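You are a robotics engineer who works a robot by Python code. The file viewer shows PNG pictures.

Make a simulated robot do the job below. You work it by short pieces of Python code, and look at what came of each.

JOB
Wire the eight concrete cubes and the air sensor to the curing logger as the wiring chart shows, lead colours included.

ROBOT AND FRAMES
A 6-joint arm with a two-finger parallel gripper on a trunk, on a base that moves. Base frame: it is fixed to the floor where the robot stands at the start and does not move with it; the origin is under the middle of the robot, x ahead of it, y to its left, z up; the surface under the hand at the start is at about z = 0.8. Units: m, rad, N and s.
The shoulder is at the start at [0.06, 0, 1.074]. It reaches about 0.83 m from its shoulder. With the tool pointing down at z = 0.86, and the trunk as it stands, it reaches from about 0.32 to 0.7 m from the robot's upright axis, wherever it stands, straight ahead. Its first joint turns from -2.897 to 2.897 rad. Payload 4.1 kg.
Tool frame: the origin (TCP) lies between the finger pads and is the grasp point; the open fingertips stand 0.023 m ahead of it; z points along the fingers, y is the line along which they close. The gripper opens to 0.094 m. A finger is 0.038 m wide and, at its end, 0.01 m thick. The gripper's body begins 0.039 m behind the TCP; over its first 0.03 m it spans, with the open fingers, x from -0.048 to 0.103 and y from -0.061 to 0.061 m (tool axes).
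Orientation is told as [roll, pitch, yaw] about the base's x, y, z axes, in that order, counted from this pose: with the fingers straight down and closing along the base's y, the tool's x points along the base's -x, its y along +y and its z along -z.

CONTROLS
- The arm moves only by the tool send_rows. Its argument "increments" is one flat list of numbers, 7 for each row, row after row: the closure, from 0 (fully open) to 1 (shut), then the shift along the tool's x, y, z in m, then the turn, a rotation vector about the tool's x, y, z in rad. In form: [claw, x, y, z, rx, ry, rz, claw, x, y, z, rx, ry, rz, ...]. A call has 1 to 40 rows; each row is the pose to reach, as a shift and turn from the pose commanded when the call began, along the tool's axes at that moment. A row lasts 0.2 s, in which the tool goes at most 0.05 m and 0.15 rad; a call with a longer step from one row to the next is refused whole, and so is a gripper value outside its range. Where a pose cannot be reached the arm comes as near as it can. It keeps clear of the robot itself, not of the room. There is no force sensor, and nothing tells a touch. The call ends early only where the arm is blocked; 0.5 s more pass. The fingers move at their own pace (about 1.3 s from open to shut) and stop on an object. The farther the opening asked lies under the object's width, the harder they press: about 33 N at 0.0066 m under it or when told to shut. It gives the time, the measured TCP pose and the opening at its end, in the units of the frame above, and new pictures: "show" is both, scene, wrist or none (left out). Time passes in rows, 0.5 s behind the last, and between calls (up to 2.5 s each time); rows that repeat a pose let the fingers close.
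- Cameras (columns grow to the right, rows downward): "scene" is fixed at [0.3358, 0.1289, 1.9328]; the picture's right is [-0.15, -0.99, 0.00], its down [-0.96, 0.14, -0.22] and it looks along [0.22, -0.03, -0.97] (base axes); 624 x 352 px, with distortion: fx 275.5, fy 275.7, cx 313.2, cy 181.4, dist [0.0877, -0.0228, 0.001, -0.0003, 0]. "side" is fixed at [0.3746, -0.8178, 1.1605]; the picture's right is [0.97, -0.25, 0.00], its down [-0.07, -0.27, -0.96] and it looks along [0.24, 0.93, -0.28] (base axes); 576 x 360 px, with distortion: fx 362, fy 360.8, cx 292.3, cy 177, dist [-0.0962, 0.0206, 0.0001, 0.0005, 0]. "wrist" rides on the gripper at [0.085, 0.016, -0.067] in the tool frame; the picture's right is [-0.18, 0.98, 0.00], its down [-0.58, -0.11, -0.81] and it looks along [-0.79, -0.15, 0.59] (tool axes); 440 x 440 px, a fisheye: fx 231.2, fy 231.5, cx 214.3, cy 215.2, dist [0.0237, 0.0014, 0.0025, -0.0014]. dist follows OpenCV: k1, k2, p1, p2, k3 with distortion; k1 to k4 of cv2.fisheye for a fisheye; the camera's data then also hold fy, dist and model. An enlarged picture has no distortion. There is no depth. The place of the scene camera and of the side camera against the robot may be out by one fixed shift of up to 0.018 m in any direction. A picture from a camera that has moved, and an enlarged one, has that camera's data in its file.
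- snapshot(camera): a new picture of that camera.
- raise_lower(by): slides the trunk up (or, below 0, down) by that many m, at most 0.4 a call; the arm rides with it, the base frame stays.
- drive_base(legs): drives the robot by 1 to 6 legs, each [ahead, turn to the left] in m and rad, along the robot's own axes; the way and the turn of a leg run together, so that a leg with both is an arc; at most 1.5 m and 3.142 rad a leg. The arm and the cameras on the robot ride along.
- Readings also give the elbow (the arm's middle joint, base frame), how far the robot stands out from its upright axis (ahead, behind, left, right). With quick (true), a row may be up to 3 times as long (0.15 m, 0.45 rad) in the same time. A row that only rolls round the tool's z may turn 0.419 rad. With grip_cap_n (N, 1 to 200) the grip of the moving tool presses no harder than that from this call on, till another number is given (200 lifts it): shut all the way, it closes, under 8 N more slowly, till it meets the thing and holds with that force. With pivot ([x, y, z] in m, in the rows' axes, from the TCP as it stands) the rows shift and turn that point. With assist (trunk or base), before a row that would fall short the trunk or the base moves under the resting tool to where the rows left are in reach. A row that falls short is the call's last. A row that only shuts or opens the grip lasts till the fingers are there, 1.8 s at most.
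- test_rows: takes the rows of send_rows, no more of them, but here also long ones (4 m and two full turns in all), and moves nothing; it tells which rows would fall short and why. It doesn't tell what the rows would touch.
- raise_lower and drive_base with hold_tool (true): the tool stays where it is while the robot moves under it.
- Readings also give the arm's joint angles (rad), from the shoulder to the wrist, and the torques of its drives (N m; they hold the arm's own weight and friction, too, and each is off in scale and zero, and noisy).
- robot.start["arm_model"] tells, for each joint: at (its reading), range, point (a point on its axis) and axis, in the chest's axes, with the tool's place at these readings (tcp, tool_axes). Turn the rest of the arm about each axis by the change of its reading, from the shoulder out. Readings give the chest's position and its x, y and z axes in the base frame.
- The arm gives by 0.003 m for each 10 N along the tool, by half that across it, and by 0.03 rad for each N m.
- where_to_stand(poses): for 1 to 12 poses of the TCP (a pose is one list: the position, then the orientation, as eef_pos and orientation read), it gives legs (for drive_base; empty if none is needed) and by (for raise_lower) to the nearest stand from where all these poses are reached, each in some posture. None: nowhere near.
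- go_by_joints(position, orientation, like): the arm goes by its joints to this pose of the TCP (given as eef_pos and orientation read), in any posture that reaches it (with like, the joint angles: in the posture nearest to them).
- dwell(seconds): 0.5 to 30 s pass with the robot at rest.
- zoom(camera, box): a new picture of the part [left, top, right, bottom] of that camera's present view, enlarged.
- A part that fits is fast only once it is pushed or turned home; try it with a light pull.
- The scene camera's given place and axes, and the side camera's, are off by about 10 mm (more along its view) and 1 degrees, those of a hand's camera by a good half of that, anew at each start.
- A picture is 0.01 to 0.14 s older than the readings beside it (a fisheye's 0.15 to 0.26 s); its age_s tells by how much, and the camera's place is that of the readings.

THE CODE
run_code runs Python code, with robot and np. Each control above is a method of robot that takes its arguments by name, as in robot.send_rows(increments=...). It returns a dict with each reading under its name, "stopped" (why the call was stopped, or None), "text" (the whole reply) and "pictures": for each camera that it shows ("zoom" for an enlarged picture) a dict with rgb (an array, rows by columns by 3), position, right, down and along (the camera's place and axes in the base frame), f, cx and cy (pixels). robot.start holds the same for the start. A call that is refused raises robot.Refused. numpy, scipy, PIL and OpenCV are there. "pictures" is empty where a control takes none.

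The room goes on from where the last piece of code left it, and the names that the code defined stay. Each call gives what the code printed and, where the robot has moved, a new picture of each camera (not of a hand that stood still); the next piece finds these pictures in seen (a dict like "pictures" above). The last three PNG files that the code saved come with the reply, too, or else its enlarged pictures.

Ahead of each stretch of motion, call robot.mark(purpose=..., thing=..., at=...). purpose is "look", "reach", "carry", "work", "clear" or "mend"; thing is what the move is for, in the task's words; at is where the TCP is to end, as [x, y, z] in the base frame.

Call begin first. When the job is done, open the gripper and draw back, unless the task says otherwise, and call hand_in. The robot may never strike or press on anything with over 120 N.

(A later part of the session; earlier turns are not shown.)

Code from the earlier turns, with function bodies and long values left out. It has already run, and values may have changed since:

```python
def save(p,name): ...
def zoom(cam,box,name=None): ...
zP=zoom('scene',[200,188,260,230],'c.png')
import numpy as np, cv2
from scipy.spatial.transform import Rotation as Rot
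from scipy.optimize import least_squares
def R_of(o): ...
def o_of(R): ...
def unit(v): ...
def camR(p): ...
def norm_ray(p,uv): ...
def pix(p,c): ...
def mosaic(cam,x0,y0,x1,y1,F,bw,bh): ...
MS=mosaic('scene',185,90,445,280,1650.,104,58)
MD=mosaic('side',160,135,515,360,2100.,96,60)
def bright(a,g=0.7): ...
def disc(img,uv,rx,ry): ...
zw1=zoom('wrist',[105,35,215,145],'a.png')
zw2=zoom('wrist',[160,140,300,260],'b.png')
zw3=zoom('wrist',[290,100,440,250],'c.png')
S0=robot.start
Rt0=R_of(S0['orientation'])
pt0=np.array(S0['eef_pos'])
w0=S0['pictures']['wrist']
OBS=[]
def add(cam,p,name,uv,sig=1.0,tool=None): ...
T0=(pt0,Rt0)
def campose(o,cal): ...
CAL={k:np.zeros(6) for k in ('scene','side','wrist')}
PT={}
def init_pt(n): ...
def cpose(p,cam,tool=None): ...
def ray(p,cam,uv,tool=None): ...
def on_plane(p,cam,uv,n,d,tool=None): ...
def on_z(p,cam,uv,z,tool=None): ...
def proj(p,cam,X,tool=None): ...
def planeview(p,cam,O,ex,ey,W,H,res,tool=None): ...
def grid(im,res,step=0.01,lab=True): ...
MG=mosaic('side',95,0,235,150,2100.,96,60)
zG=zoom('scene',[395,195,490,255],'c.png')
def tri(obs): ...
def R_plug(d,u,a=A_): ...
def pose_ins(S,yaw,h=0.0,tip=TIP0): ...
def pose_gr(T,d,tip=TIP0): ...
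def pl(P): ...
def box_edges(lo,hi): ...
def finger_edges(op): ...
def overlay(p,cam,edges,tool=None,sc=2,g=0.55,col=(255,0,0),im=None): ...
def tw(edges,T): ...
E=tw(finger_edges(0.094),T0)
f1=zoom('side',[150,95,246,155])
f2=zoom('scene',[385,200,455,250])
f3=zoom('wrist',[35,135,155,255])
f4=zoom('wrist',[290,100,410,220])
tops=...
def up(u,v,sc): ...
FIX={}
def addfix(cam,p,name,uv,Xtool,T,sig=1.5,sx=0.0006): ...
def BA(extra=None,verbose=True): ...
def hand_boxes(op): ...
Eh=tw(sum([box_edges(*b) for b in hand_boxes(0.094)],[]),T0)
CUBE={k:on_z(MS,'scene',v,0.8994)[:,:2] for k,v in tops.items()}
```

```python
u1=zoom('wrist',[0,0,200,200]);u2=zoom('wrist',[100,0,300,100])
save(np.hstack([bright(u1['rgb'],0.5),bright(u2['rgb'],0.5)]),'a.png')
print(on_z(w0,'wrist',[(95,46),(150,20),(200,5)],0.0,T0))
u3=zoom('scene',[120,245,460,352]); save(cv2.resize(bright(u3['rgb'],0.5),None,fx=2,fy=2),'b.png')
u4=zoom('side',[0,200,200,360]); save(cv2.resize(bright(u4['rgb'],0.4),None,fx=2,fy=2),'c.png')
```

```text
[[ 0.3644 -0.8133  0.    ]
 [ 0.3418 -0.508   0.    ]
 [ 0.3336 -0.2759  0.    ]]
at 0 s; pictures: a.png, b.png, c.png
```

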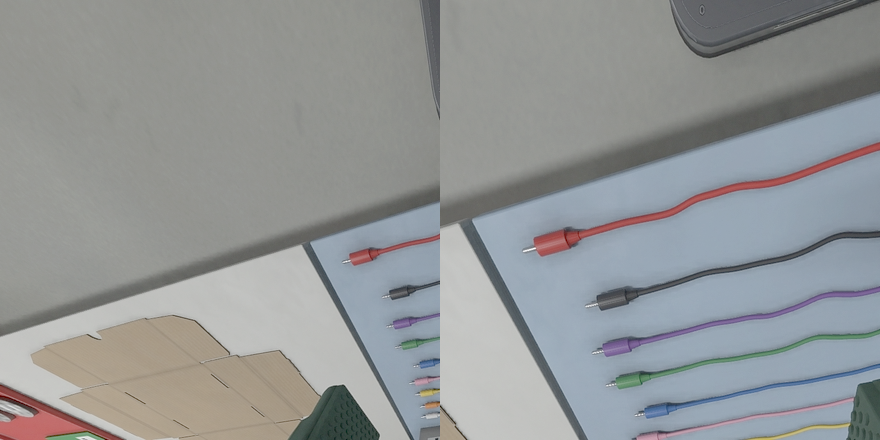

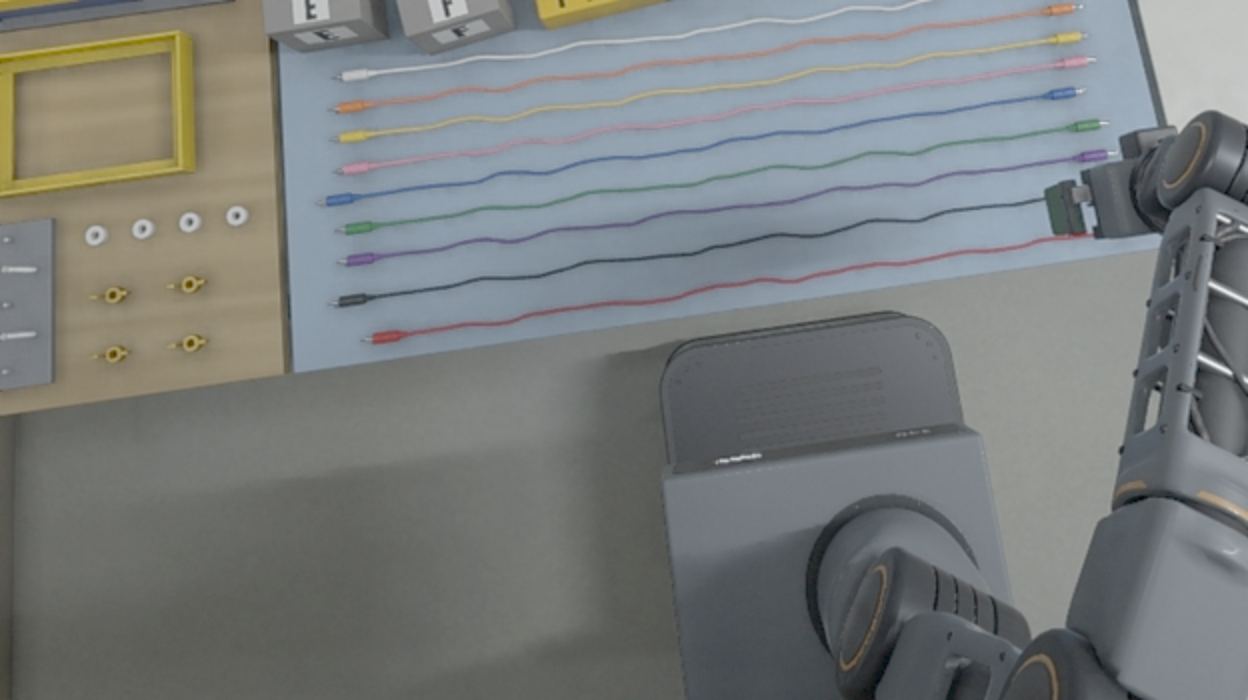

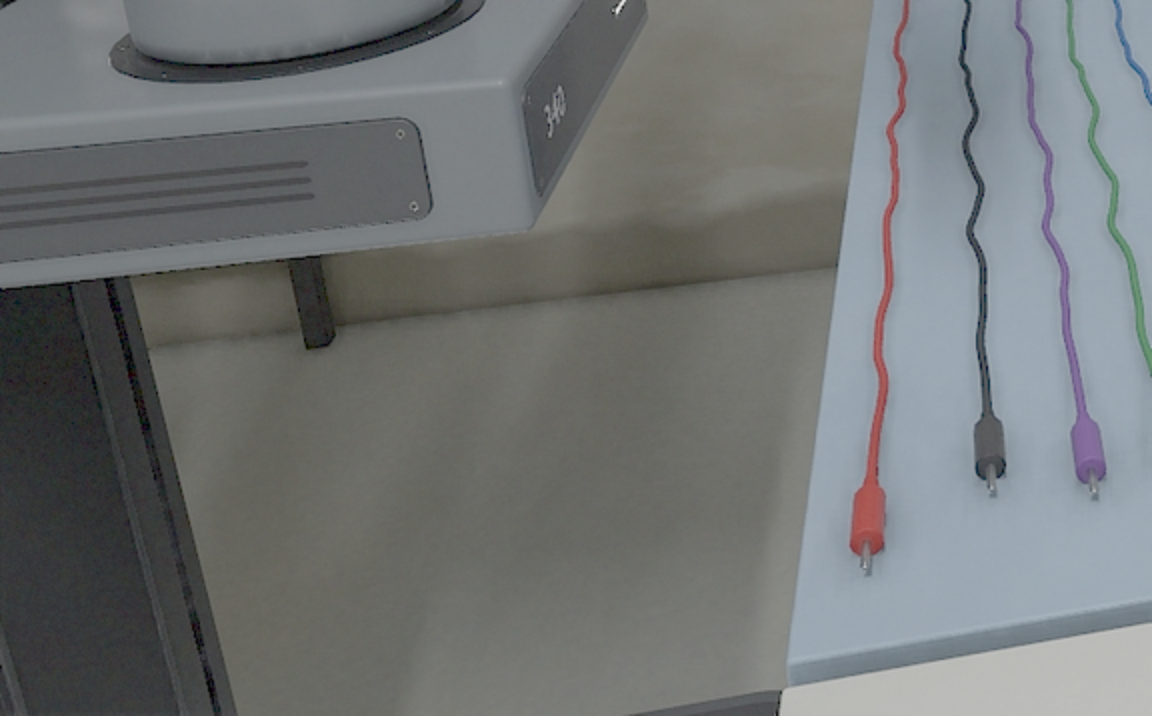

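```python
from scipy.spatial.transform import Slerp
from scipy.ndimage import gaussian_filter1d
CMD=[pt0.copy(),R_of([0,0,0])]; CLAW=[0.0]; LAST=[S0]; LOG=[]
def claw_of(op): return float(np.clip(1-op/0.094,0,1))
def rvec(Ra,Rb): return Rot.from_matrix(Ra.T@Rb).as_rotvec()
def make_path(wps,v=0.04,w=0.12,blend=0.6,acc=0.35,start=None,end_slow=None):
    """wps: (p,R[,claw[,speed factor]]) -> list of (claw,p,R) rows on a smooth path"""
    st=start or (CMD[0],CMD[1],CLAW[0])
    P=[np.array(st[0],float)];Rs=[st[1]];C=[st[2]];T=[0.]
    for q in wps:
        k=q[3] if len(q)>3 else 1.
        T.append(T[-1]+max(np.linalg.norm(q[0]-P[-1])/v,np.linalg.norm(rvec(Rs[-1],q[1]))/w,1e-3)/k)
        P.append(np.array(q[0],float));Rs.append(q[1]);C.append(q[2] if len(q)>2 and q[2] is not None else C[-1])
    T=np.array(T); sig=blend; pad=2.2*sig; n=int(np.ceil(T[-1]+2*pad-0.5)); dt=0.02
    tt=np.arange(-8*sig,T[-1]+8*sig,dt); tc=np.clip(tt,0,T[-1])
    Pp=np.stack([np.interp(tc,T,np.array(P)[:,i]) for i in range(3)],1)
    Q=Slerp(T,Rot.from_matrix(np.array(Rs)))(tc).as_quat()
    for i in range(1,len(Q)):
        if Q[i]@Q[i-1]<0: Q[i]=-Q[i]
    Cc=np.interp(tc,T,C)
    Pp=gaussian_filter1d(Pp,sig/dt,axis=0,mode='nearest');Q=gaussian_filter1d(Q,sig/dt,axis=0,mode='nearest')
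    ts=np.linspace(-pad,T[-1]+pad,n+1)[1:]; rows=[]
    for t in ts[:-1]:
        i=int(round((t-tt[0])/dt)); rows.append((float(Cc[i]),Pp[i],Rot.from_quat(Q[i]).as_matrix()))
    rows.append((C[-1],P[-1],Rs[-1])); return rows
def incs(rows):
    p0,R0_=CMD; out=[]
    for c,p,R in rows: out+=[float(c)]+list(map(float,R0_.T@(p-p0)))+list(map(float,rvec(R0_,R)))
    return out
def meas(r=None):
    r=r or LAST[0]; return np.array(r['eef_pos']),R_of(r['orientation'])
def send(rows,quiet=False,**kw):
    for i in range(0,len(rows),40):
        ch=rows[i:i+40]
        r=robot.send_rows(increments=incs(ch),**kw); LAST[0]=r
        CMD[0],CMD[1]=ch[-1][1].copy(),ch[-1][2].copy(); CLAW[0]=ch[-1][0]
        p,R=meas(r); LOG.append((r['clock'],CMD[0].copy(),CMD[1].copy(),p,R,r['joint angles'],r['joint torques'],r['opening']))
        if not quiet or r['stopped']: print('t',r['clock'],'rows',len(ch),'pos',p,'err mm',((p-CMD[0])*1000).round(1),'rot err deg',np.degrees(CMD[1]@rvec(CMD[1],R)).round(2),'open',r['opening'],'\n  q',r['joint angles'],'tau',r['joint torques'],'chest z',r['chest position'][2])
        if r['stopped']: print('STOPPED',r['text']); raise RuntimeError('stopped')
    return r
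tgt=np.array([0.21,-0.30,1.05])
rows=make_path([(tgt,CMD[1])])
print(robot.test_rows(increments=incs(rows))['text'])
robot.mark(purpose='look',thing='room for the base under the table',at=list(tgt))
r=send(rows,show='wrist')
print(r['text'])
w1=r['pictures']['wrist']; T1=meas()
print('cam in tool',T1[1].T@(w1['position']-T1[0]), CMD[1].T@(w1['position']-CMD[0]))
save(cv2.resize(bright(w1['rgb'],0.5),None,fx=2.2,fy=2.2,interpolation=cv2.INTER_CUBIC),'a.png')
```

```text
every row is in reach
t 1.9 rows 7 pos [ 0.2114 -0.2988  1.0508] err mm [1.4 1.2 0.8] rot err deg [ 0.    0.   -0.06] open 0.094 
  q [1.105, -0.002, 0.0, 2.166, 0.002, 0.977, -1.105] tau [-0.23, -7.93, 0.41, -7.51, -0.15, -0.08, -0.07] chest z 1.0739
clock: 1.9
eef_pos: [0.2114, -0.2988, 1.0508]
orientation: [0.0, 0.0, -0.001]
opening: 0.094
joint angles: [1.105, -0.002, 0.0, 2.166, 0.002, 0.977, -1.105]
joint torques: [-0.23, -7.93, 0.41, -7.51, -0.15, -0.08, -0.07]
elbow: [0.0749, -0.0342, 1.3856]
joints allow a turn about the tool's z of: [4.014, -1.92]
trunk travel left (down, up): [-0.504, 0.086]
robot x, y, heading: [-0.0042, 0.0012, 0.001]
stands out: [0.262, 0.255, 0.276, 0.36]
chest position: [0.001, 0.0007, 1.0739]
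chest axes: [[1.0, 0.0, 0.0], [0.0, 1.0, -0.0001], [0.0, 0.0001, 1.0]]
cam in tool [ 0.0844  0.0148 -0.0668] [ 0.083   0.0161 -0.0676]
at 2 s; pictures: scene, wrist, side, a.png
```

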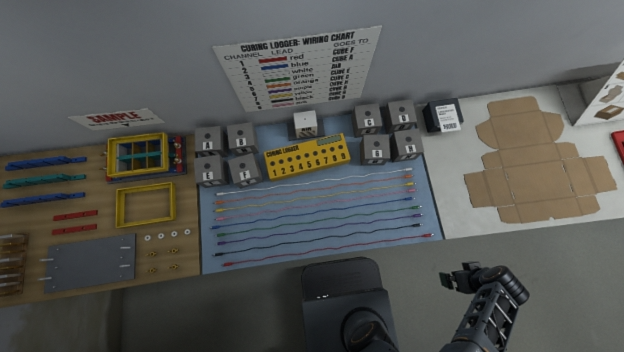

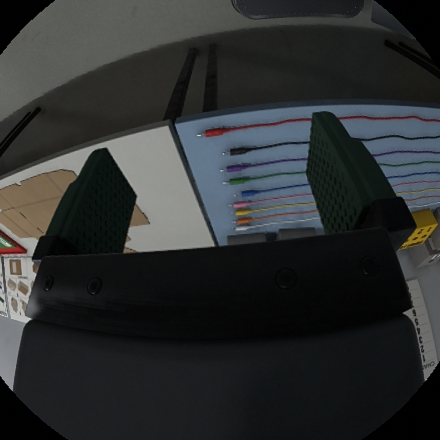

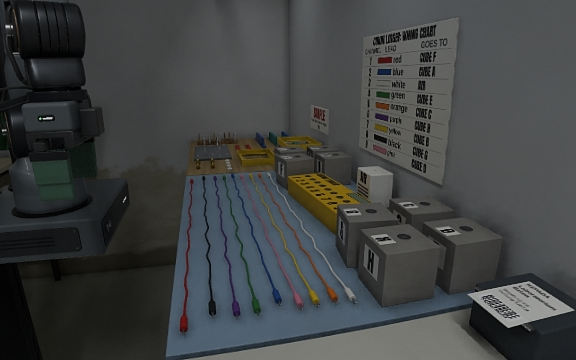

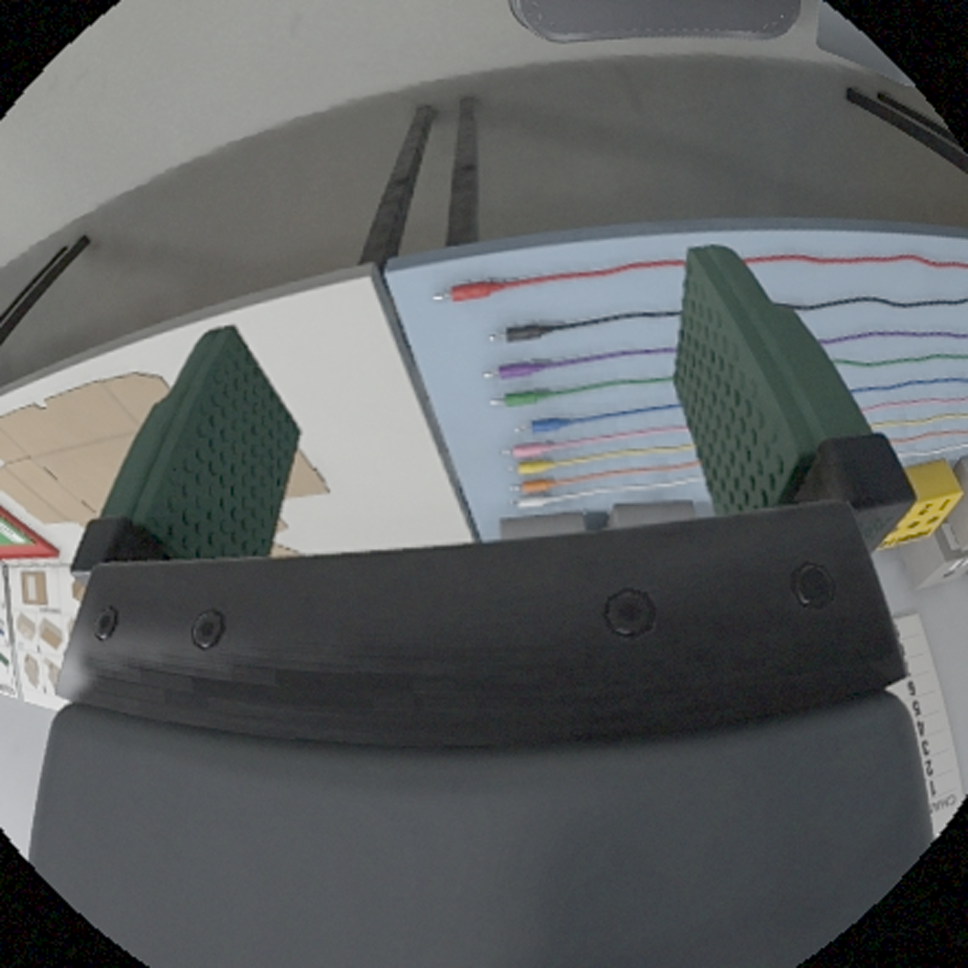

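```python
print('legs',on_z(w1,'wrist',np.array([(468,99),(425,108),(850,93),(880,95)])/2.2,0.0,T1))
v1=zoom('wrist',[185,110,275,200]); v2=zoom('wrist',[210,170,290,250]); v3=zoom('wrist',[370,185,440,255])
def marks(p,cam,names,tool=None,sc=2,g=0.55):
    im=cv2.resize(bright(p['rgb'],g),None,fx=sc,fy=sc,interpolation=cv2.INTER_CUBIC)
    for n in names:
        X=PT[n] if isinstance(n,str) else n
        uv=(proj(p,cam,X,tool)[0]+0.5)*sc-0.5
        if np.abs(uv).max()<5000: cv2.drawMarker(im,tuple(int(round(a)) for a in uv),(255,0,0),cv2.MARKER_CROSS,9,1)
    return im
nm=[n for n in PT if n[0] in 'st']
save(np.hstack([marks(v1,'wrist',nm,T1),marks(v2,'wrist',nm,T1)]),'a.png');save(marks(v3,'wrist',nm,T1),'b.png')
AM=S0['arm_model']; JA=np.array(AM['at']); JP=np.array(AM['point']); JX=np.array(AM['axis']); JR=np.array(AM['range']); JI=[0,1,3,4,5,6]
def fk(q,chest=None,full=False):
    R=np.eye(3);p=np.zeros(3); pts=[]
    for i in JI:
        Ri=Rot.from_rotvec(unit(JX[i])*(q[i]-JA[i])).as_matrix(); pts.append(p+R@JP[i])
        p=p+R@(JP[i]-Ri@JP[i]); R=R@Ri
    tp=p+R@np.array(AM['tcp']); tR=R@np.array(AM['tool_axes']).T
    if chest is not None: tp=chest[0]+chest[1]@tp; tR=chest[1]@tR; pts=[chest[0]+chest[1]@a for a in pts]
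    return (tp,tR,pts) if full else (tp,tR)
def chest_of(r): return np.array(r['chest position']),np.array(r['chest axes']).T
def ik(p,R,q0,chest):
    def f(x):
        q=np.zeros(7);q[JI]=x; a,b=fk(q,chest); return np.r_[a-p,0.2*rvec(R,b)]
    s=least_squares(f,np.array(q0)[JI],method='lm'); q=np.zeros(7);q[JI]=s.x; return q,np.linalg.norm(s.fun)
for r_ in (S0,LAST[0]): print(fk(r_['joint angles'],chest_of(r_))[0],r_['eef_pos'])
th=0.65;L=0.19
ch=(np.array([L*np.sin(th)/th,L*(1-np.cos(th))/th,1.074+0.05]),Rot.from_euler('z',th).as_matrix())
sh=ch[0]+ch[1]@[0.06,0,0]; print('shoulder',sh)
def az(X): return np.arctan2(X[1]-sh[1],X[0]-sh[0])
for n in ['sA','sD','sAIR','sB','sC','s1','s9']:
    for h in (-0.012,0.08):
        P=pose_ins(PT[n],az(PT[n]) if n[1].isalpha() else 0.11,h); q,e=ik(*P,[th-az(PT[n]),0.8,0,1,0,1,0],ch); print(n,h,q.round(2),round(e,4))
for c in ['white','yellow','green','red']:
    for sd,sg in (('L',1),('R',-1)):
        P=pose_gr(PT['t'+sd+c],[0,sg,0]); q,e=ik(*P,[th-az(P[0]),0.6,0,1.8,sg*1.8,1,-sg*1.5],ch); print(c,sd,q.round(2),round(e,4))
```

```text
legs [[ 0.375  -0.3433  0.    ]
 [ 0.3758 -0.4332  0.    ]
 [ 0.3852  0.5207  0.    ]
 [ 0.3793  0.6093  0.    ]]
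[ 0.3667 -0.2113  1.0954] [0.365, -0.2131, 1.0957]
[ 0.2118 -0.2987  1.0509] [0.2114, -0.2988, 1.0508]
shoulder [0.2247 0.0959 1.124 ]
sA -0.012 [0.09 1.18 0.   0.88 0.   0.56 0.  ] 0.0
sA 0.08 [0.09 1.03 0.   0.87 0.   0.71 0.  ] 0.0
sD -0.012 [1.22 1.23 0.   0.78 0.   0.61 0.  ] 0.0
sD 0.08 [ 1.22  1.09  0.    0.77  0.    0.76 -0.  ] 0.0
sAIR -0.012 [ 0.66  0.83  0.    1.52 -0.    0.26  0.  ] 0.0
sAIR 0.08 [ 0.66  0.66  0.    1.51 -0.    0.45  0.  ] 0.0
sB -0.012 [ 0.25  0.95  0.    1.33 -0.    0.34  0.  ] 0.0
sB 0.08 [ 0.25  0.79  0.    1.32 -0.    0.51  0.  ] 0.0
sC -0.012 [ 1.05  0.98  0.    1.27 -0.    0.37  0.  ] 0.0
sC 0.08 [1.05 0.82 0.   1.26 0.   0.54 0.  ] 0.0
s1 -0.012 [ 0.29  0.7   0.    2.04  0.86 -0.16 -0.64] 0.0
s1 0.08 [ 0.29  0.45  0.    2.07 -3.99 -0.17  4.2 ] 0.0
s9 -0.012 [ 1.    0.75  0.    1.91 -1.56 -0.22  1.15] 0.0
s9 0.08 [ 1.    0.52  0.    1.94  0.86  0.3  -1.24] 0.0
white L [0.16 1.15 0.   1.64 1.84 0.91 0.4 ] 0.0
white R [ 1.2   1.16  0.    1.61 -1.88  0.89 -0.41] 0.0
yellow L [0.06 1.08 0.   1.86 2.05 0.94 0.21] 0.0
yellow R [ 1.26  1.08  0.    1.84 -2.06  0.93 -0.22] 0.0
green L [-0.12  1.03  0.    2.12  2.34  1.05 -0.01] 0.0
green R [ 1.44  1.03  0.    2.1  -2.36  1.04 -0.01] 0.0
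red L [-0.4   1.04  0.    2.38  2.68  1.29 -0.14] 0.0
red R [ 1.79  1.02  0.    2.25 -2.74  1.17  0.06] 0.0
at 2 s; pictures: a.png, b.png
```

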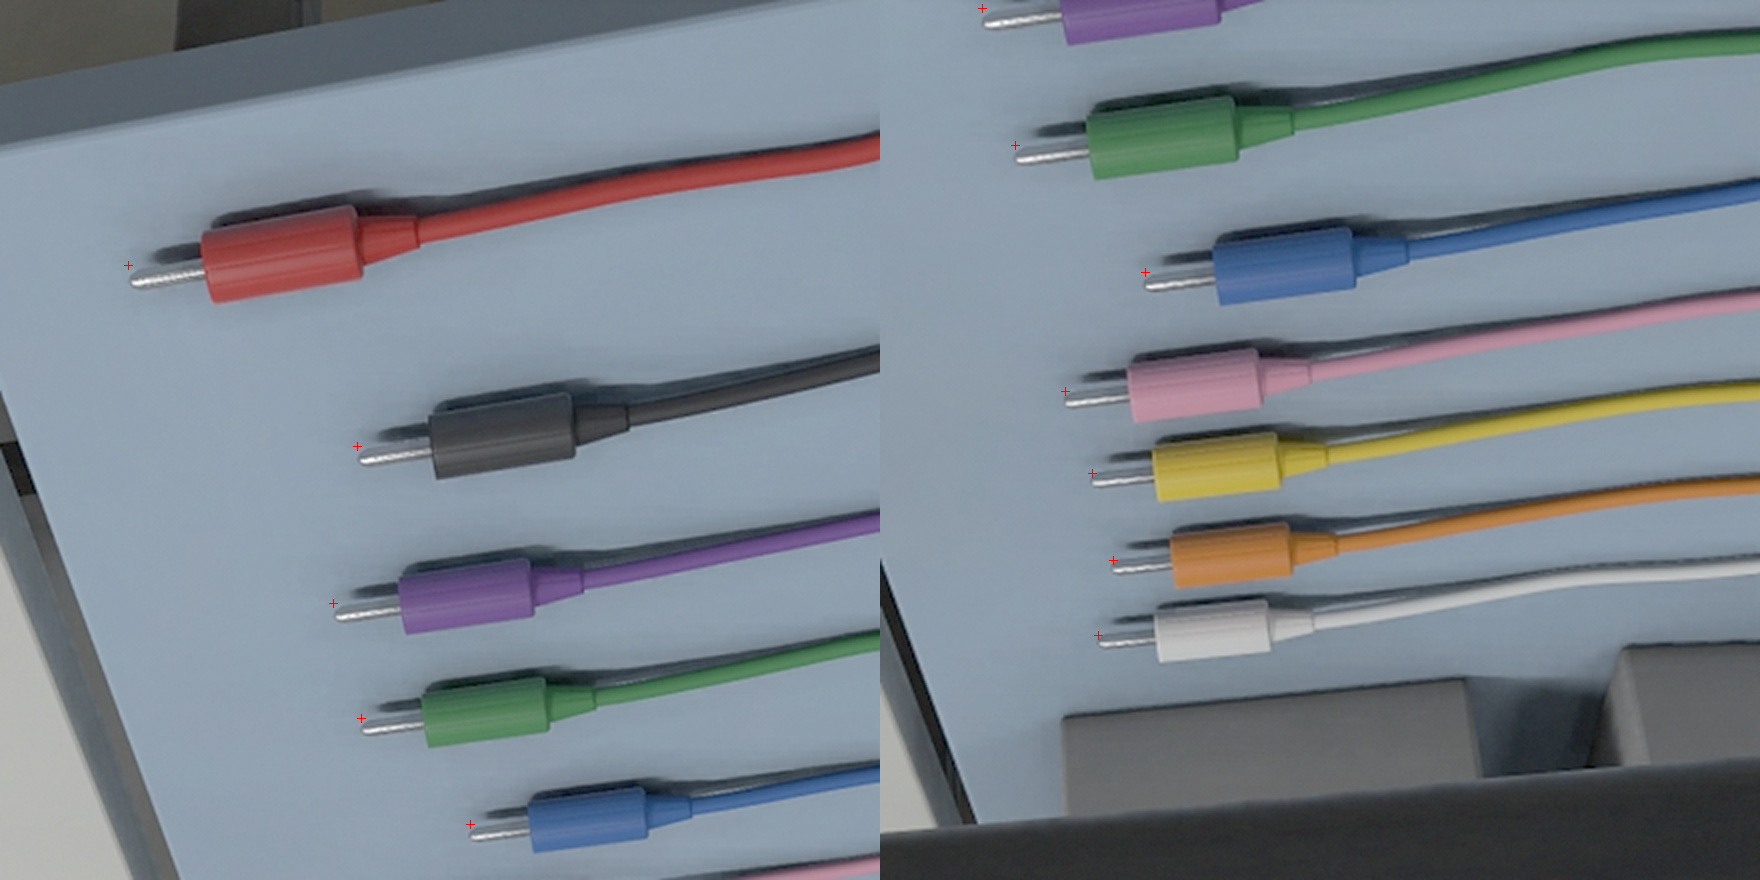

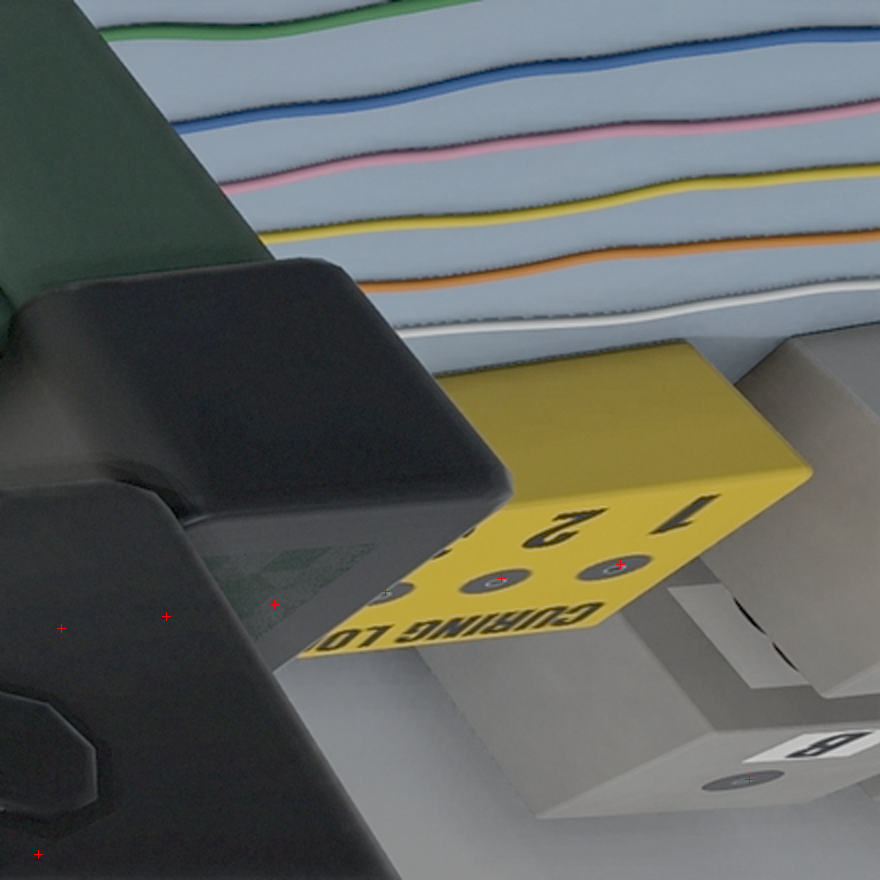

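```python
for k,v in dict(red=(130,283),black=(358,461),purple=(334,618),green=(361,731),blue=(469,838)).items(): add('wrist',v1,'tR'+k,up(*v,2),1.0,T1)
for k,v in dict(pink=(1065,403),yellow=(1092,483),orange=(1112,570),white=(1098,644)).items(): add('wrist',v2,'tR'+k,up(v[0]-880,v[1],2),1.0,T1)
for k,v in {'s1':(614,568),'s2':(495,581),'sB':(742,780)}.items(): add('wrist',v3,k,up(*v,2),1.0,T1)
robot.mark(purpose='reach',thing='stand within reach of the leads, logger and cubes',at=[0.52,-0.05,1.09])
r=robot.raise_lower(by=0.04); print(r['text'])
r=robot.drive_base(legs=[[0.187,0.65]]); print(r['text']); LAST[0]=r
print(fk(r['joint angles'],chest_of(r))[0])
```

```text
clock: 3.0
eef_pos: [0.2111, -0.2993, 1.0902]
orientation: [0.0, 0.002, -0.001]
opening: 0.094
joint angles: [1.103, -0.002, 0.0, 2.168, 0.0, 0.977, -1.103]
joint torques: [0.0, -8.62, 0.32, -7.73, -0.08, 0.1, -0.12]
elbow: [0.0763, -0.0311, 1.4251]
trunk travel left (down, up): [-0.544, 0.046]
robot x, y, heading: [-0.0042, 0.0012, 0.001]
stands out: [0.262, 0.255, 0.276, 0.36]
chest position: [-0.0009, 0.0005, 1.1145]
chest axes: [[1.0, 0.0, 0.0], [0.0, 1.0, 0.0], [0.0, 0.0, 1.0]]
clock: 5.2
eef_pos: [0.524, -0.0531, 1.0899]
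orientation: [0.002, -0.001, 0.647]
opening: 0.094
joint angles: [1.103, -0.002, 0.0, 2.166, 0.0, 0.977, -1.103]
joint torques: [0.36, -8.04, 0.38, -7.27, 0.04, 0.0, -0.13]
elbow: [0.254, 0.0822, 1.4266]
trunk travel left (down, up): [-0.544, 0.046]
robot x, y, heading: [0.1775, 0.0569, 0.646]
stands out: [0.262, 0.263, 0.276, 0.36]
chest position: [0.1749, 0.0579, 1.1134]
chest axes: [[0.7981, 0.6025, 0.0002], [-0.6025, 0.7981, 0.0], [-0.0002, -0.0001, 1.0]]
[ 0.5237 -0.0537  1.0904]
at 5 s; pictures: scene, wrist, side
```

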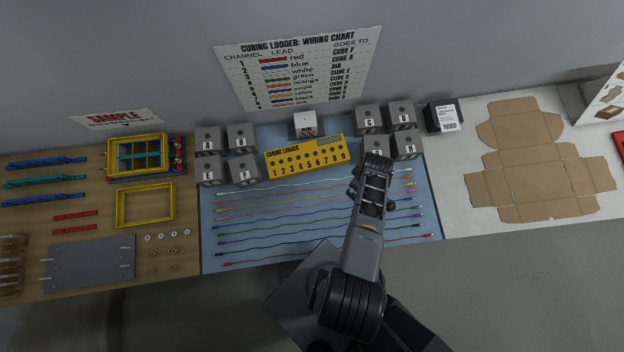

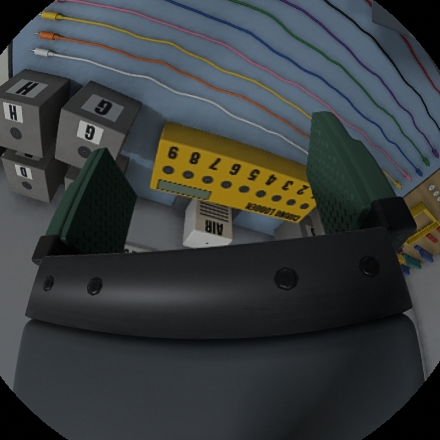

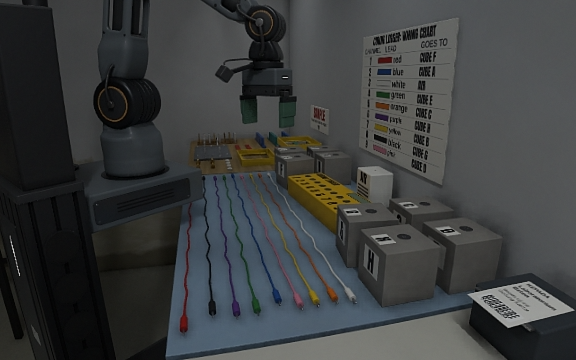

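```python
src2='''
from scipy.ndimage import map_coordinates
CAMT=np.array([0.0850,0.0158,-0.0667]); CAMR=Rt0.T@camR(w0)
VIEWS={}
def new_view(r,wp=None):
    """tool pose of this stop from the averaged readings"""
    p,R=meas(r); wp=wp or robot.snapshot(camera='wrist')['pictures']['wrist']
    Rw=camR(wp)@CAMR.T; Rm=R@Rot.from_rotvec(0.5*rvec(R,Rw)).as_matrix()
    pw=np.array(wp['position'])-Rm@CAMT
    k=len(VIEWS); VIEWS[k]=dict(p=(p+pw)/2,R=Rm,d=np.zeros(6),wp=wp,cmd=(CMD[0].copy(),CMD[1].copy()),op=r['opening'],raw=(p,pw)); return k
def vpose(k):
    v=VIEWS[k]; return v['p']+v['d'][:3], Rot.from_rotvec(v['d'][3:]).as_matrix()@v['R']
FIXCAM={c:(np.array(S0['pictures'][c]['position']),camR(S0['pictures'][c])) for c in ('scene','side')}
def cpose(p,cam,tool=None):
    c=CAL[cam]; dR=Rot.from_rotvec(c[3:]).as_matrix()
    if cam=='wrist':
        tp,tR=vpose(tool) if not isinstance(tool,tuple) else tool
        return tp+tR@(CAMT+c[:3]), tR@CAMR@dR
    return FIXCAM[cam][0]+c[:3],FIXCAM[cam][1]@dR
def zoom_at(cam,X,size,view=None,minbox=None):
    base=S0['pictures'][cam]; P,R=cpose(base,cam,view); X=np.array(X)
    uv=proj(base,cam,X,view)[0]; H,W=base['rgb'].shape[:2]
    h=max(size/np.linalg.norm(X-P)*base['f'],(minbox or H/6.5)); w=h*W/H; h=min(h,H);w=min(w,W)
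    x0=np.clip(uv[0]-w/2,0,W-w);y0=np.clip(uv[1]-h/2,0,H-h)
    p=robot.zoom(camera=cam,box=[int(round(x0)),int(round(y0)),int(round(x0+w)),int(round(y0+h))])['pictures']['zoom']
    p['cam']=cam;p['view']=view; return p
def pj(p,X): return proj(p,p['cam'],X,p.get('view'))
def cp(p): return cpose(p,p['cam'],p.get('view'))
def sample(img,uv):
    return np.stack([map_coordinates(img[...,c],[uv[...,1],uv[...,0]],order=1,mode='nearest') for c in range(3)],-1)
def fimg(p):
    if 'fl' not in p: p['fl']=cv2.GaussianBlur(p['rgb'].astype(np.float32),(0,0),0.7)
    return p['fl']
def edges_along(p,uv,nrm,rng,sign=None):
    """offset (px) of the best colour edge along nrm"""
    t=np.arange(-rng,rng+1e-6,0.25); S=sample(fimg(p),uv[:,None,:]+t[None,:,None]*nrm[:,None,:])
    G=gaussian_filter1d(S,2.,axis=1,order=1)*4
    if sign is None:
        lum=G.mean(-1,keepdims=True); g=np.sqrt(((G-lum)**2).sum(-1)*4+lum[...,0]**2)
    else: g=np.maximum(sign*G[...,:2].mean(-1),0)
    sc=g*np.exp(-0.5*(t/(0.8*rng))**2); i=np.clip(sc.argmax(1),1,len(t)-2); a=np.arange(len(uv))
    for _ in range(3): i=np.clip(i+(g[a,i+1]>g[a,i]).astype(int)-((g[a,i-1]>g[a,i])&(g[a,i+1]<=g[a,i])).astype(int),1,len(t)-2)
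    den=g[a,i-1]-2*g[a,i]+g[a,i+1]; off=np.where(den<-1e-6,0.5*(g[a,i-1]-g[a,i+1])/np.minimum(den,-1e-6),0)
    H,W=p['rgb'].shape[:2]; ok=(uv[:,0]>rng)&(uv[:,0]<W-rng)&(uv[:,1]>rng)&(uv[:,1]<H-rng)&(g[a,i]>1.5)
    return t[i]+0.25*np.clip(off,-1,1),g[a,i],ok
RAD={**{'s'+k:0.0115 for k in 'ABCDEFGH'},**{'s%d'%i:0.010 for i in range(1,10)},'sAIR':0.002}
def fit_socket(p,n,X0=None,rngs=(0.004,0.002,0.001),keep=None):
    X=np.array(PT[n] if X0 is None else X0,float); r=RAD[n]; a=np.linspace(0,2*np.pi,72,endpoint=False); c=np.c_[np.cos(a),np.sin(a),0*a]; tn=np.c_[-np.sin(a),np.cos(a),0*a]
    sc=p['f']/np.linalg.norm(X-cp(p)[0])
    for rg in rngs:
        uv=pj(p,X+r*c); T=pj(p,X+r*c+1e-4*tn)-uv; N=np.c_[T[:,1],-T[:,0]]; N/=np.linalg.norm(N,axis=1)[:,None]
        N*=np.sign(((uv-pj(p,X))*N).sum(1))[:,None]
        o,g,ok=edges_along(p,uv,N,max(min(rg,r)*sc,2.),sign=1); E=uv+o[:,None]*N
        if keep is not None: ok&=keep(uv)
        ok&=g>0.35*np.percentile(g,70)
        if ok.sum()<10: return None
        f=lambda x:((pj(p,X+[x[0],x[1],0]+(r+x[2])*c)-E)*N).sum(1)[ok]
        s=least_squares(f,np.zeros(3),x_scale=1e-3,loss='cauchy',f_scale=max(0.4,rg*sc/6)); X=X+[s.x[0],s.x[1],0]; r2=r+s.x[2]
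        if abs(r2/RAD[n]-1)<0.25: r=r2
    res=f(s.x*0+[0,0,r2-r]); inl=np.abs(res)<1.0
    return dict(X=X,r=r2,uv=pj(p,X)[0],n=int(inl.sum()),rms=float(np.sqrt((res[inl]**2).mean())) if inl.any() else 9,E=E[ok][inl])
PL=dict(pin=0.0125,body=0.0265,r=0.006,rp=0.00175)
def plug_contour(P,tip,d,pl=None,ref=None):
    pl=pl or PL; c=tip-0.025*d; v=unit(c-P); n=unit(np.cross(d,v)); m=np.cross(n,d); 
    mf=-m*np.sign(m@v)*np.sign(-(d@v)+1e-9)*-1 if ref is None else m*ref
    ref=np.sign(mf@m)
    pts=[];tan=[];kind=[]
    for sg in (1,-1):
        for s in np.linspace(pl['pin']+0.002,pl['pin']+pl['body']-0.002,12): pts.append(tip-s*d+sg*pl['r']*n);tan.append(d*sg);kind.append(0)
        for s in np.linspace(0.003,pl['pin']-0.004,5): pts.append(tip-s*d+sg*pl['rp']*n);tan.append(d*sg);kind.append(3)
        for a in np.radians([28,34,40,46,52,58]):
            pts.append(tip-pl['pin']*d+pl['r']*(np.cos(a)*mf+sg*np.sin(a)*n));tan.append(-np.sin(a)*mf+sg*np.cos(a)*n);kind.append(1)
        for a in np.radians([50,56,62]):
            pts.append(tip-(pl['pin']+pl['body'])*d+pl['r']*(-np.cos(a)*mf+sg*np.sin(a)*n));tan.append(np.sin(a)*mf+sg*np.cos(a)*n);kind.append(2)
    e=unit(d-(d@v)*v)
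    for a in np.radians([-45,-22,0,22,45]):
        pts.append(tip-pl['rp']*d+pl['rp']*(np.cos(a)*e+np.sin(a)*n));tan.append(-np.sin(a)*e+np.cos(a)*n);kind.append(4)
    return np.array(pts),np.array(tan),np.array(kind),ref
def hidden(P,X,T,op):
    """is X hidden from P by the hand at pose T"""
    o=(P-T[0])@T[1]; D=(X-T[0])@T[1]-o; h=np.zeros(len(X),bool)
    for lo,hi in hand_boxes(op)[:8]:
        with np.errstate(divide='ignore',invalid='ignore'):
            t1=(np.array(lo)-0.0006-o)/D;t2=(np.array(hi)+0.0006-o)/D
        tn=np.nanmax(np.minimum(t1,t2),1);tf=np.nanmin(np.maximum(t1,t2),1); h|=(tn<tf)&(tf>0)&(tn<1)
    return h
def fit_plug(pics,tip,d,prior=None,rngs=(0.003,0.0015,0.0008),hand=None,free_dims=False,kinds=(0,1,2,3,4)):
    """prior(tip,d)->residuals; returns tip,d,info"""
    tip=np.array(tip,float);d=unit(d);pl=dict(PL)
    for rg in rngs:
        M=[]
        for p in pics:
            P=cp(p)[0]; X,Tn,K,ref=plug_contour(P,tip,d,pl); uv=pj(p,X); T=pj(p,X+1e-4*Tn)-uv; N=np.c_[T[:,1],-T[:,0]]; N/=np.linalg.norm(N,axis=1)[:,None]
            sc=p['f']/np.linalg.norm(tip-P); o,g,ok=edges_along(p,uv,N,max(rg*sc,2.))
            if hand is not None: ok&=~hidden(P,X,*hand)
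            ok&=np.isin(K,kinds)
            if rg>0.0016: ok&=K<3
            M.append((p,P,ref,uv+o[:,None]*N,N,ok,np.where(K>=3,0.6,1.)/np.hypot(0.5,0.00008*sc),sc))
        e1=unit(np.cross(d,[0.3,0.5,0.8]));e2=np.cross(d,e1)
        def dec(x):
            q=dict(pl)
            if free_dims: q['pin']+=x[5];q['body']+=x[6];q['r']+=x[7];q['rp']+=x[8]
            return tip+x[:3],unit(d+(x[3]*e1+x[4]*e2)/0.03),q
        def f(x):
            t,dd,q=dec(x); r=[(((pj(p,plug_contour(P,t,dd,q,ref)[0])-E)*N).sum(1)*w)[ok] for p,P,ref,E,N,ok,w,sc in M]
            r=np.concatenate(r); k=1.5 if rg<0.001 else 3.
            r=np.sign(r)*k*np.sqrt(np.log1p((r/k)**2))
            return np.r_[r,x[:5]/0.01,3*np.array(prior(t,dd)) if prior else []]
        s=least_squares(f,np.zeros(9 if free_dims else 5),x_scale=1e-3); tip,d,pl=dec(s.x)
    info=[]
    for p,P,ref,E,N,ok,w,sc in M:
        r=((pj(p,plug_contour(P,tip,d,pl,ref)[0])-E)*N).sum(1)[ok]/sc*1000
        info.append((p['cam'],int(ok.sum()),int((np.abs(r)<0.3).sum()),round(float(np.median(np.abs(r))),2) if len(r) else None))
    return tip,d,(info,pl) if free_dims else info
def crop_show(p,X,size,pts=(),out=440,g=0.6,lines=()):
    c=pj(p,X)[0]; sc=p['f']/np.linalg.norm(X-cp(p)[0]); k=out/(size*sc)
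    M=np.array([[k,0,out/2-k*c[0]],[0,k,out/2-k*c[1]]]); im=np.ascontiguousarray(bright(cv2.warpAffine(p['rgb'],M,(out,out),flags=cv2.INTER_CUBIC),g))
    for Q,col in pts:
        for u in pj(p,Q): cv2.circle(im,tuple(np.round((u*k+M[:,2])*16).astype(int)),18,col,-1,cv2.LINE_AA,4)
    for a,b in lines:
        u=pj(p,np.array([a,b]))*k+M[:,2]; cv2.polylines(im,[np.round(u*16).astype(np.int32)],False,(255,120,0),1,cv2.LINE_AA,4)
    return im
def plug_show(p,tip,d,size=0.07,**kw):
    return crop_show(p,tip-0.022*d,size,[(plug_contour(cp(p)[0],tip,d)[0],(255,0,255))],**kw)
def ring(X,r,n=36):
    a=np.linspace(0,2*np.pi,n,endpoint=False); return X+r*np.c_[np.cos(a),np.sin(a),0*a]
def tile(ims,n):
    ims=list(ims)+[np.zeros_like(ims[0])]*(-len(ims)%n)
    return np.vstack([np.hstack(ims[i:i+n]) for i in range(0,len(ims),n)])
'''
open('lib1.py','w').write(src2); exec(src2)
CMD[0],CMD[1]=np.array([0.5238,-0.0534,1.0901]),R_of([0,0,0.6466])
V0=new_view(S0,w0); V1=new_view(dict(eef_pos=[0.2114,-0.2988,1.0508],orientation=[0,0,-0.001],opening=0.094),w1); V2=new_view(LAST[0])
for k in VIEWS: print(VIEWS[k]['raw'])
for p,c,v in [(MS,'scene',None),(MD,'side',None),(zP,'scene',None),(zw1,'wrist',0),(zw2,'wrist',0),(zw3,'wrist',0),(v1,'wrist',1),(v2,'wrist',1),(v3,'wrist',1),(f3,'wrist',0),(f4,'wrist',0)]: p['cam']=c;p['view']=v
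ims=[]
for c,p in [('red',v1),('green',v1),('yellow',v2),('red',zw1),('yellow',MD),('yellow',MS)]:
    t,d,i=fit_plug([p],PT['tR'+c]+([0.002,0,0] if p in (v1,v2) else 0) if False else PT['tR'+c]+(np.array([0.002,0,-0.002]) if p.get('view')==1 else 0),[0,-1,0],free_dims=True,prior=lambda t,d:[(t[2]-0.8045)/0.0005,d[2]/0.01])
    print(c,t,d,i); ims.append(plug_show(p,t,d))
save(tile(ims,3),'a.png')
```

```text
(array([ 0.365 , -0.2131,  1.0957]), array([ 0.3643, -0.2126,  1.0945]))
(array([ 0.2114, -0.2988,  1.0508]), array([ 0.212 , -0.2997,  1.0508]))
(array([ 0.524 , -0.0531,  1.0899]), array([ 0.5243, -0.0544,  1.0904]))
red [ 0.3418 -0.3521  0.8045] [ 0.0235 -0.9997 -0.    ] ([('wrist', 57, 45, 0.17)], {'pin': np.float64(0.01369814327804164), 'body': np.float64(0.025153470785313544), 'r': np.float64(0.006991461548294703), 'rp': np.float64(0.0013675285114202553)})
green [ 0.4568 -0.3304  0.8045] [ 0.0112 -0.9999 -0.0001] ([('wrist', 57, 48, 0.09)], {'pin': np.float64(0.013156895443588147), 'body': np.float64(0.02538413796348407), 'r': np.float64(0.006939812902132702), 'rp': np.float64(0.0019057276764652222)})
yellow [ 0.5548 -0.3306  0.8045] [-0.022  -0.9998 -0.0002] ([('wrist', 57, 47, 0.11)], {'pin': np.float64(0.013019267866653897), 'body': np.float64(0.025793519808273553), 'r': np.float64(0.006882058691206839), 'rp': np.float64(0.0016936169679809044)})
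red [ 0.3399 -0.3522  0.8045] [-0.0043 -1.     -0.    ] ([('wrist', 57, 50, 0.08)], {'pin': np.float64(0.01306196326089468), 'body': np.float64(0.025530357101495465), 'r': np.float64(0.005721358227627334), 'rp': np.float64(0.001780399056496478)})
yellow [ 0.5535 -0.3303  0.8045] [ 0.0002 -1.      0.    ] ([('side', 57, 53, 0.06)], {'pin': np.float64(0.014059810412489937), 'body': np.float64(0.02484745861507994), 'r': np.float64(0.0058541687352840835), 'rp': np.float64(0.0017378042152515173)})
yellow [ 0.5538 -0.3306  0.8045] [-0.0003 -1.     -0.0001] ([('scene', 57, 55, 0.03)], {'pin': np.float64(0.012726348303503247), 'body': np.float64(0.025379369321265156), 'r': np.float64(0.0055154706046101985), 'rp': np.float64(0.0007326311360649171)})
at 5 s; pictures: a.png
```

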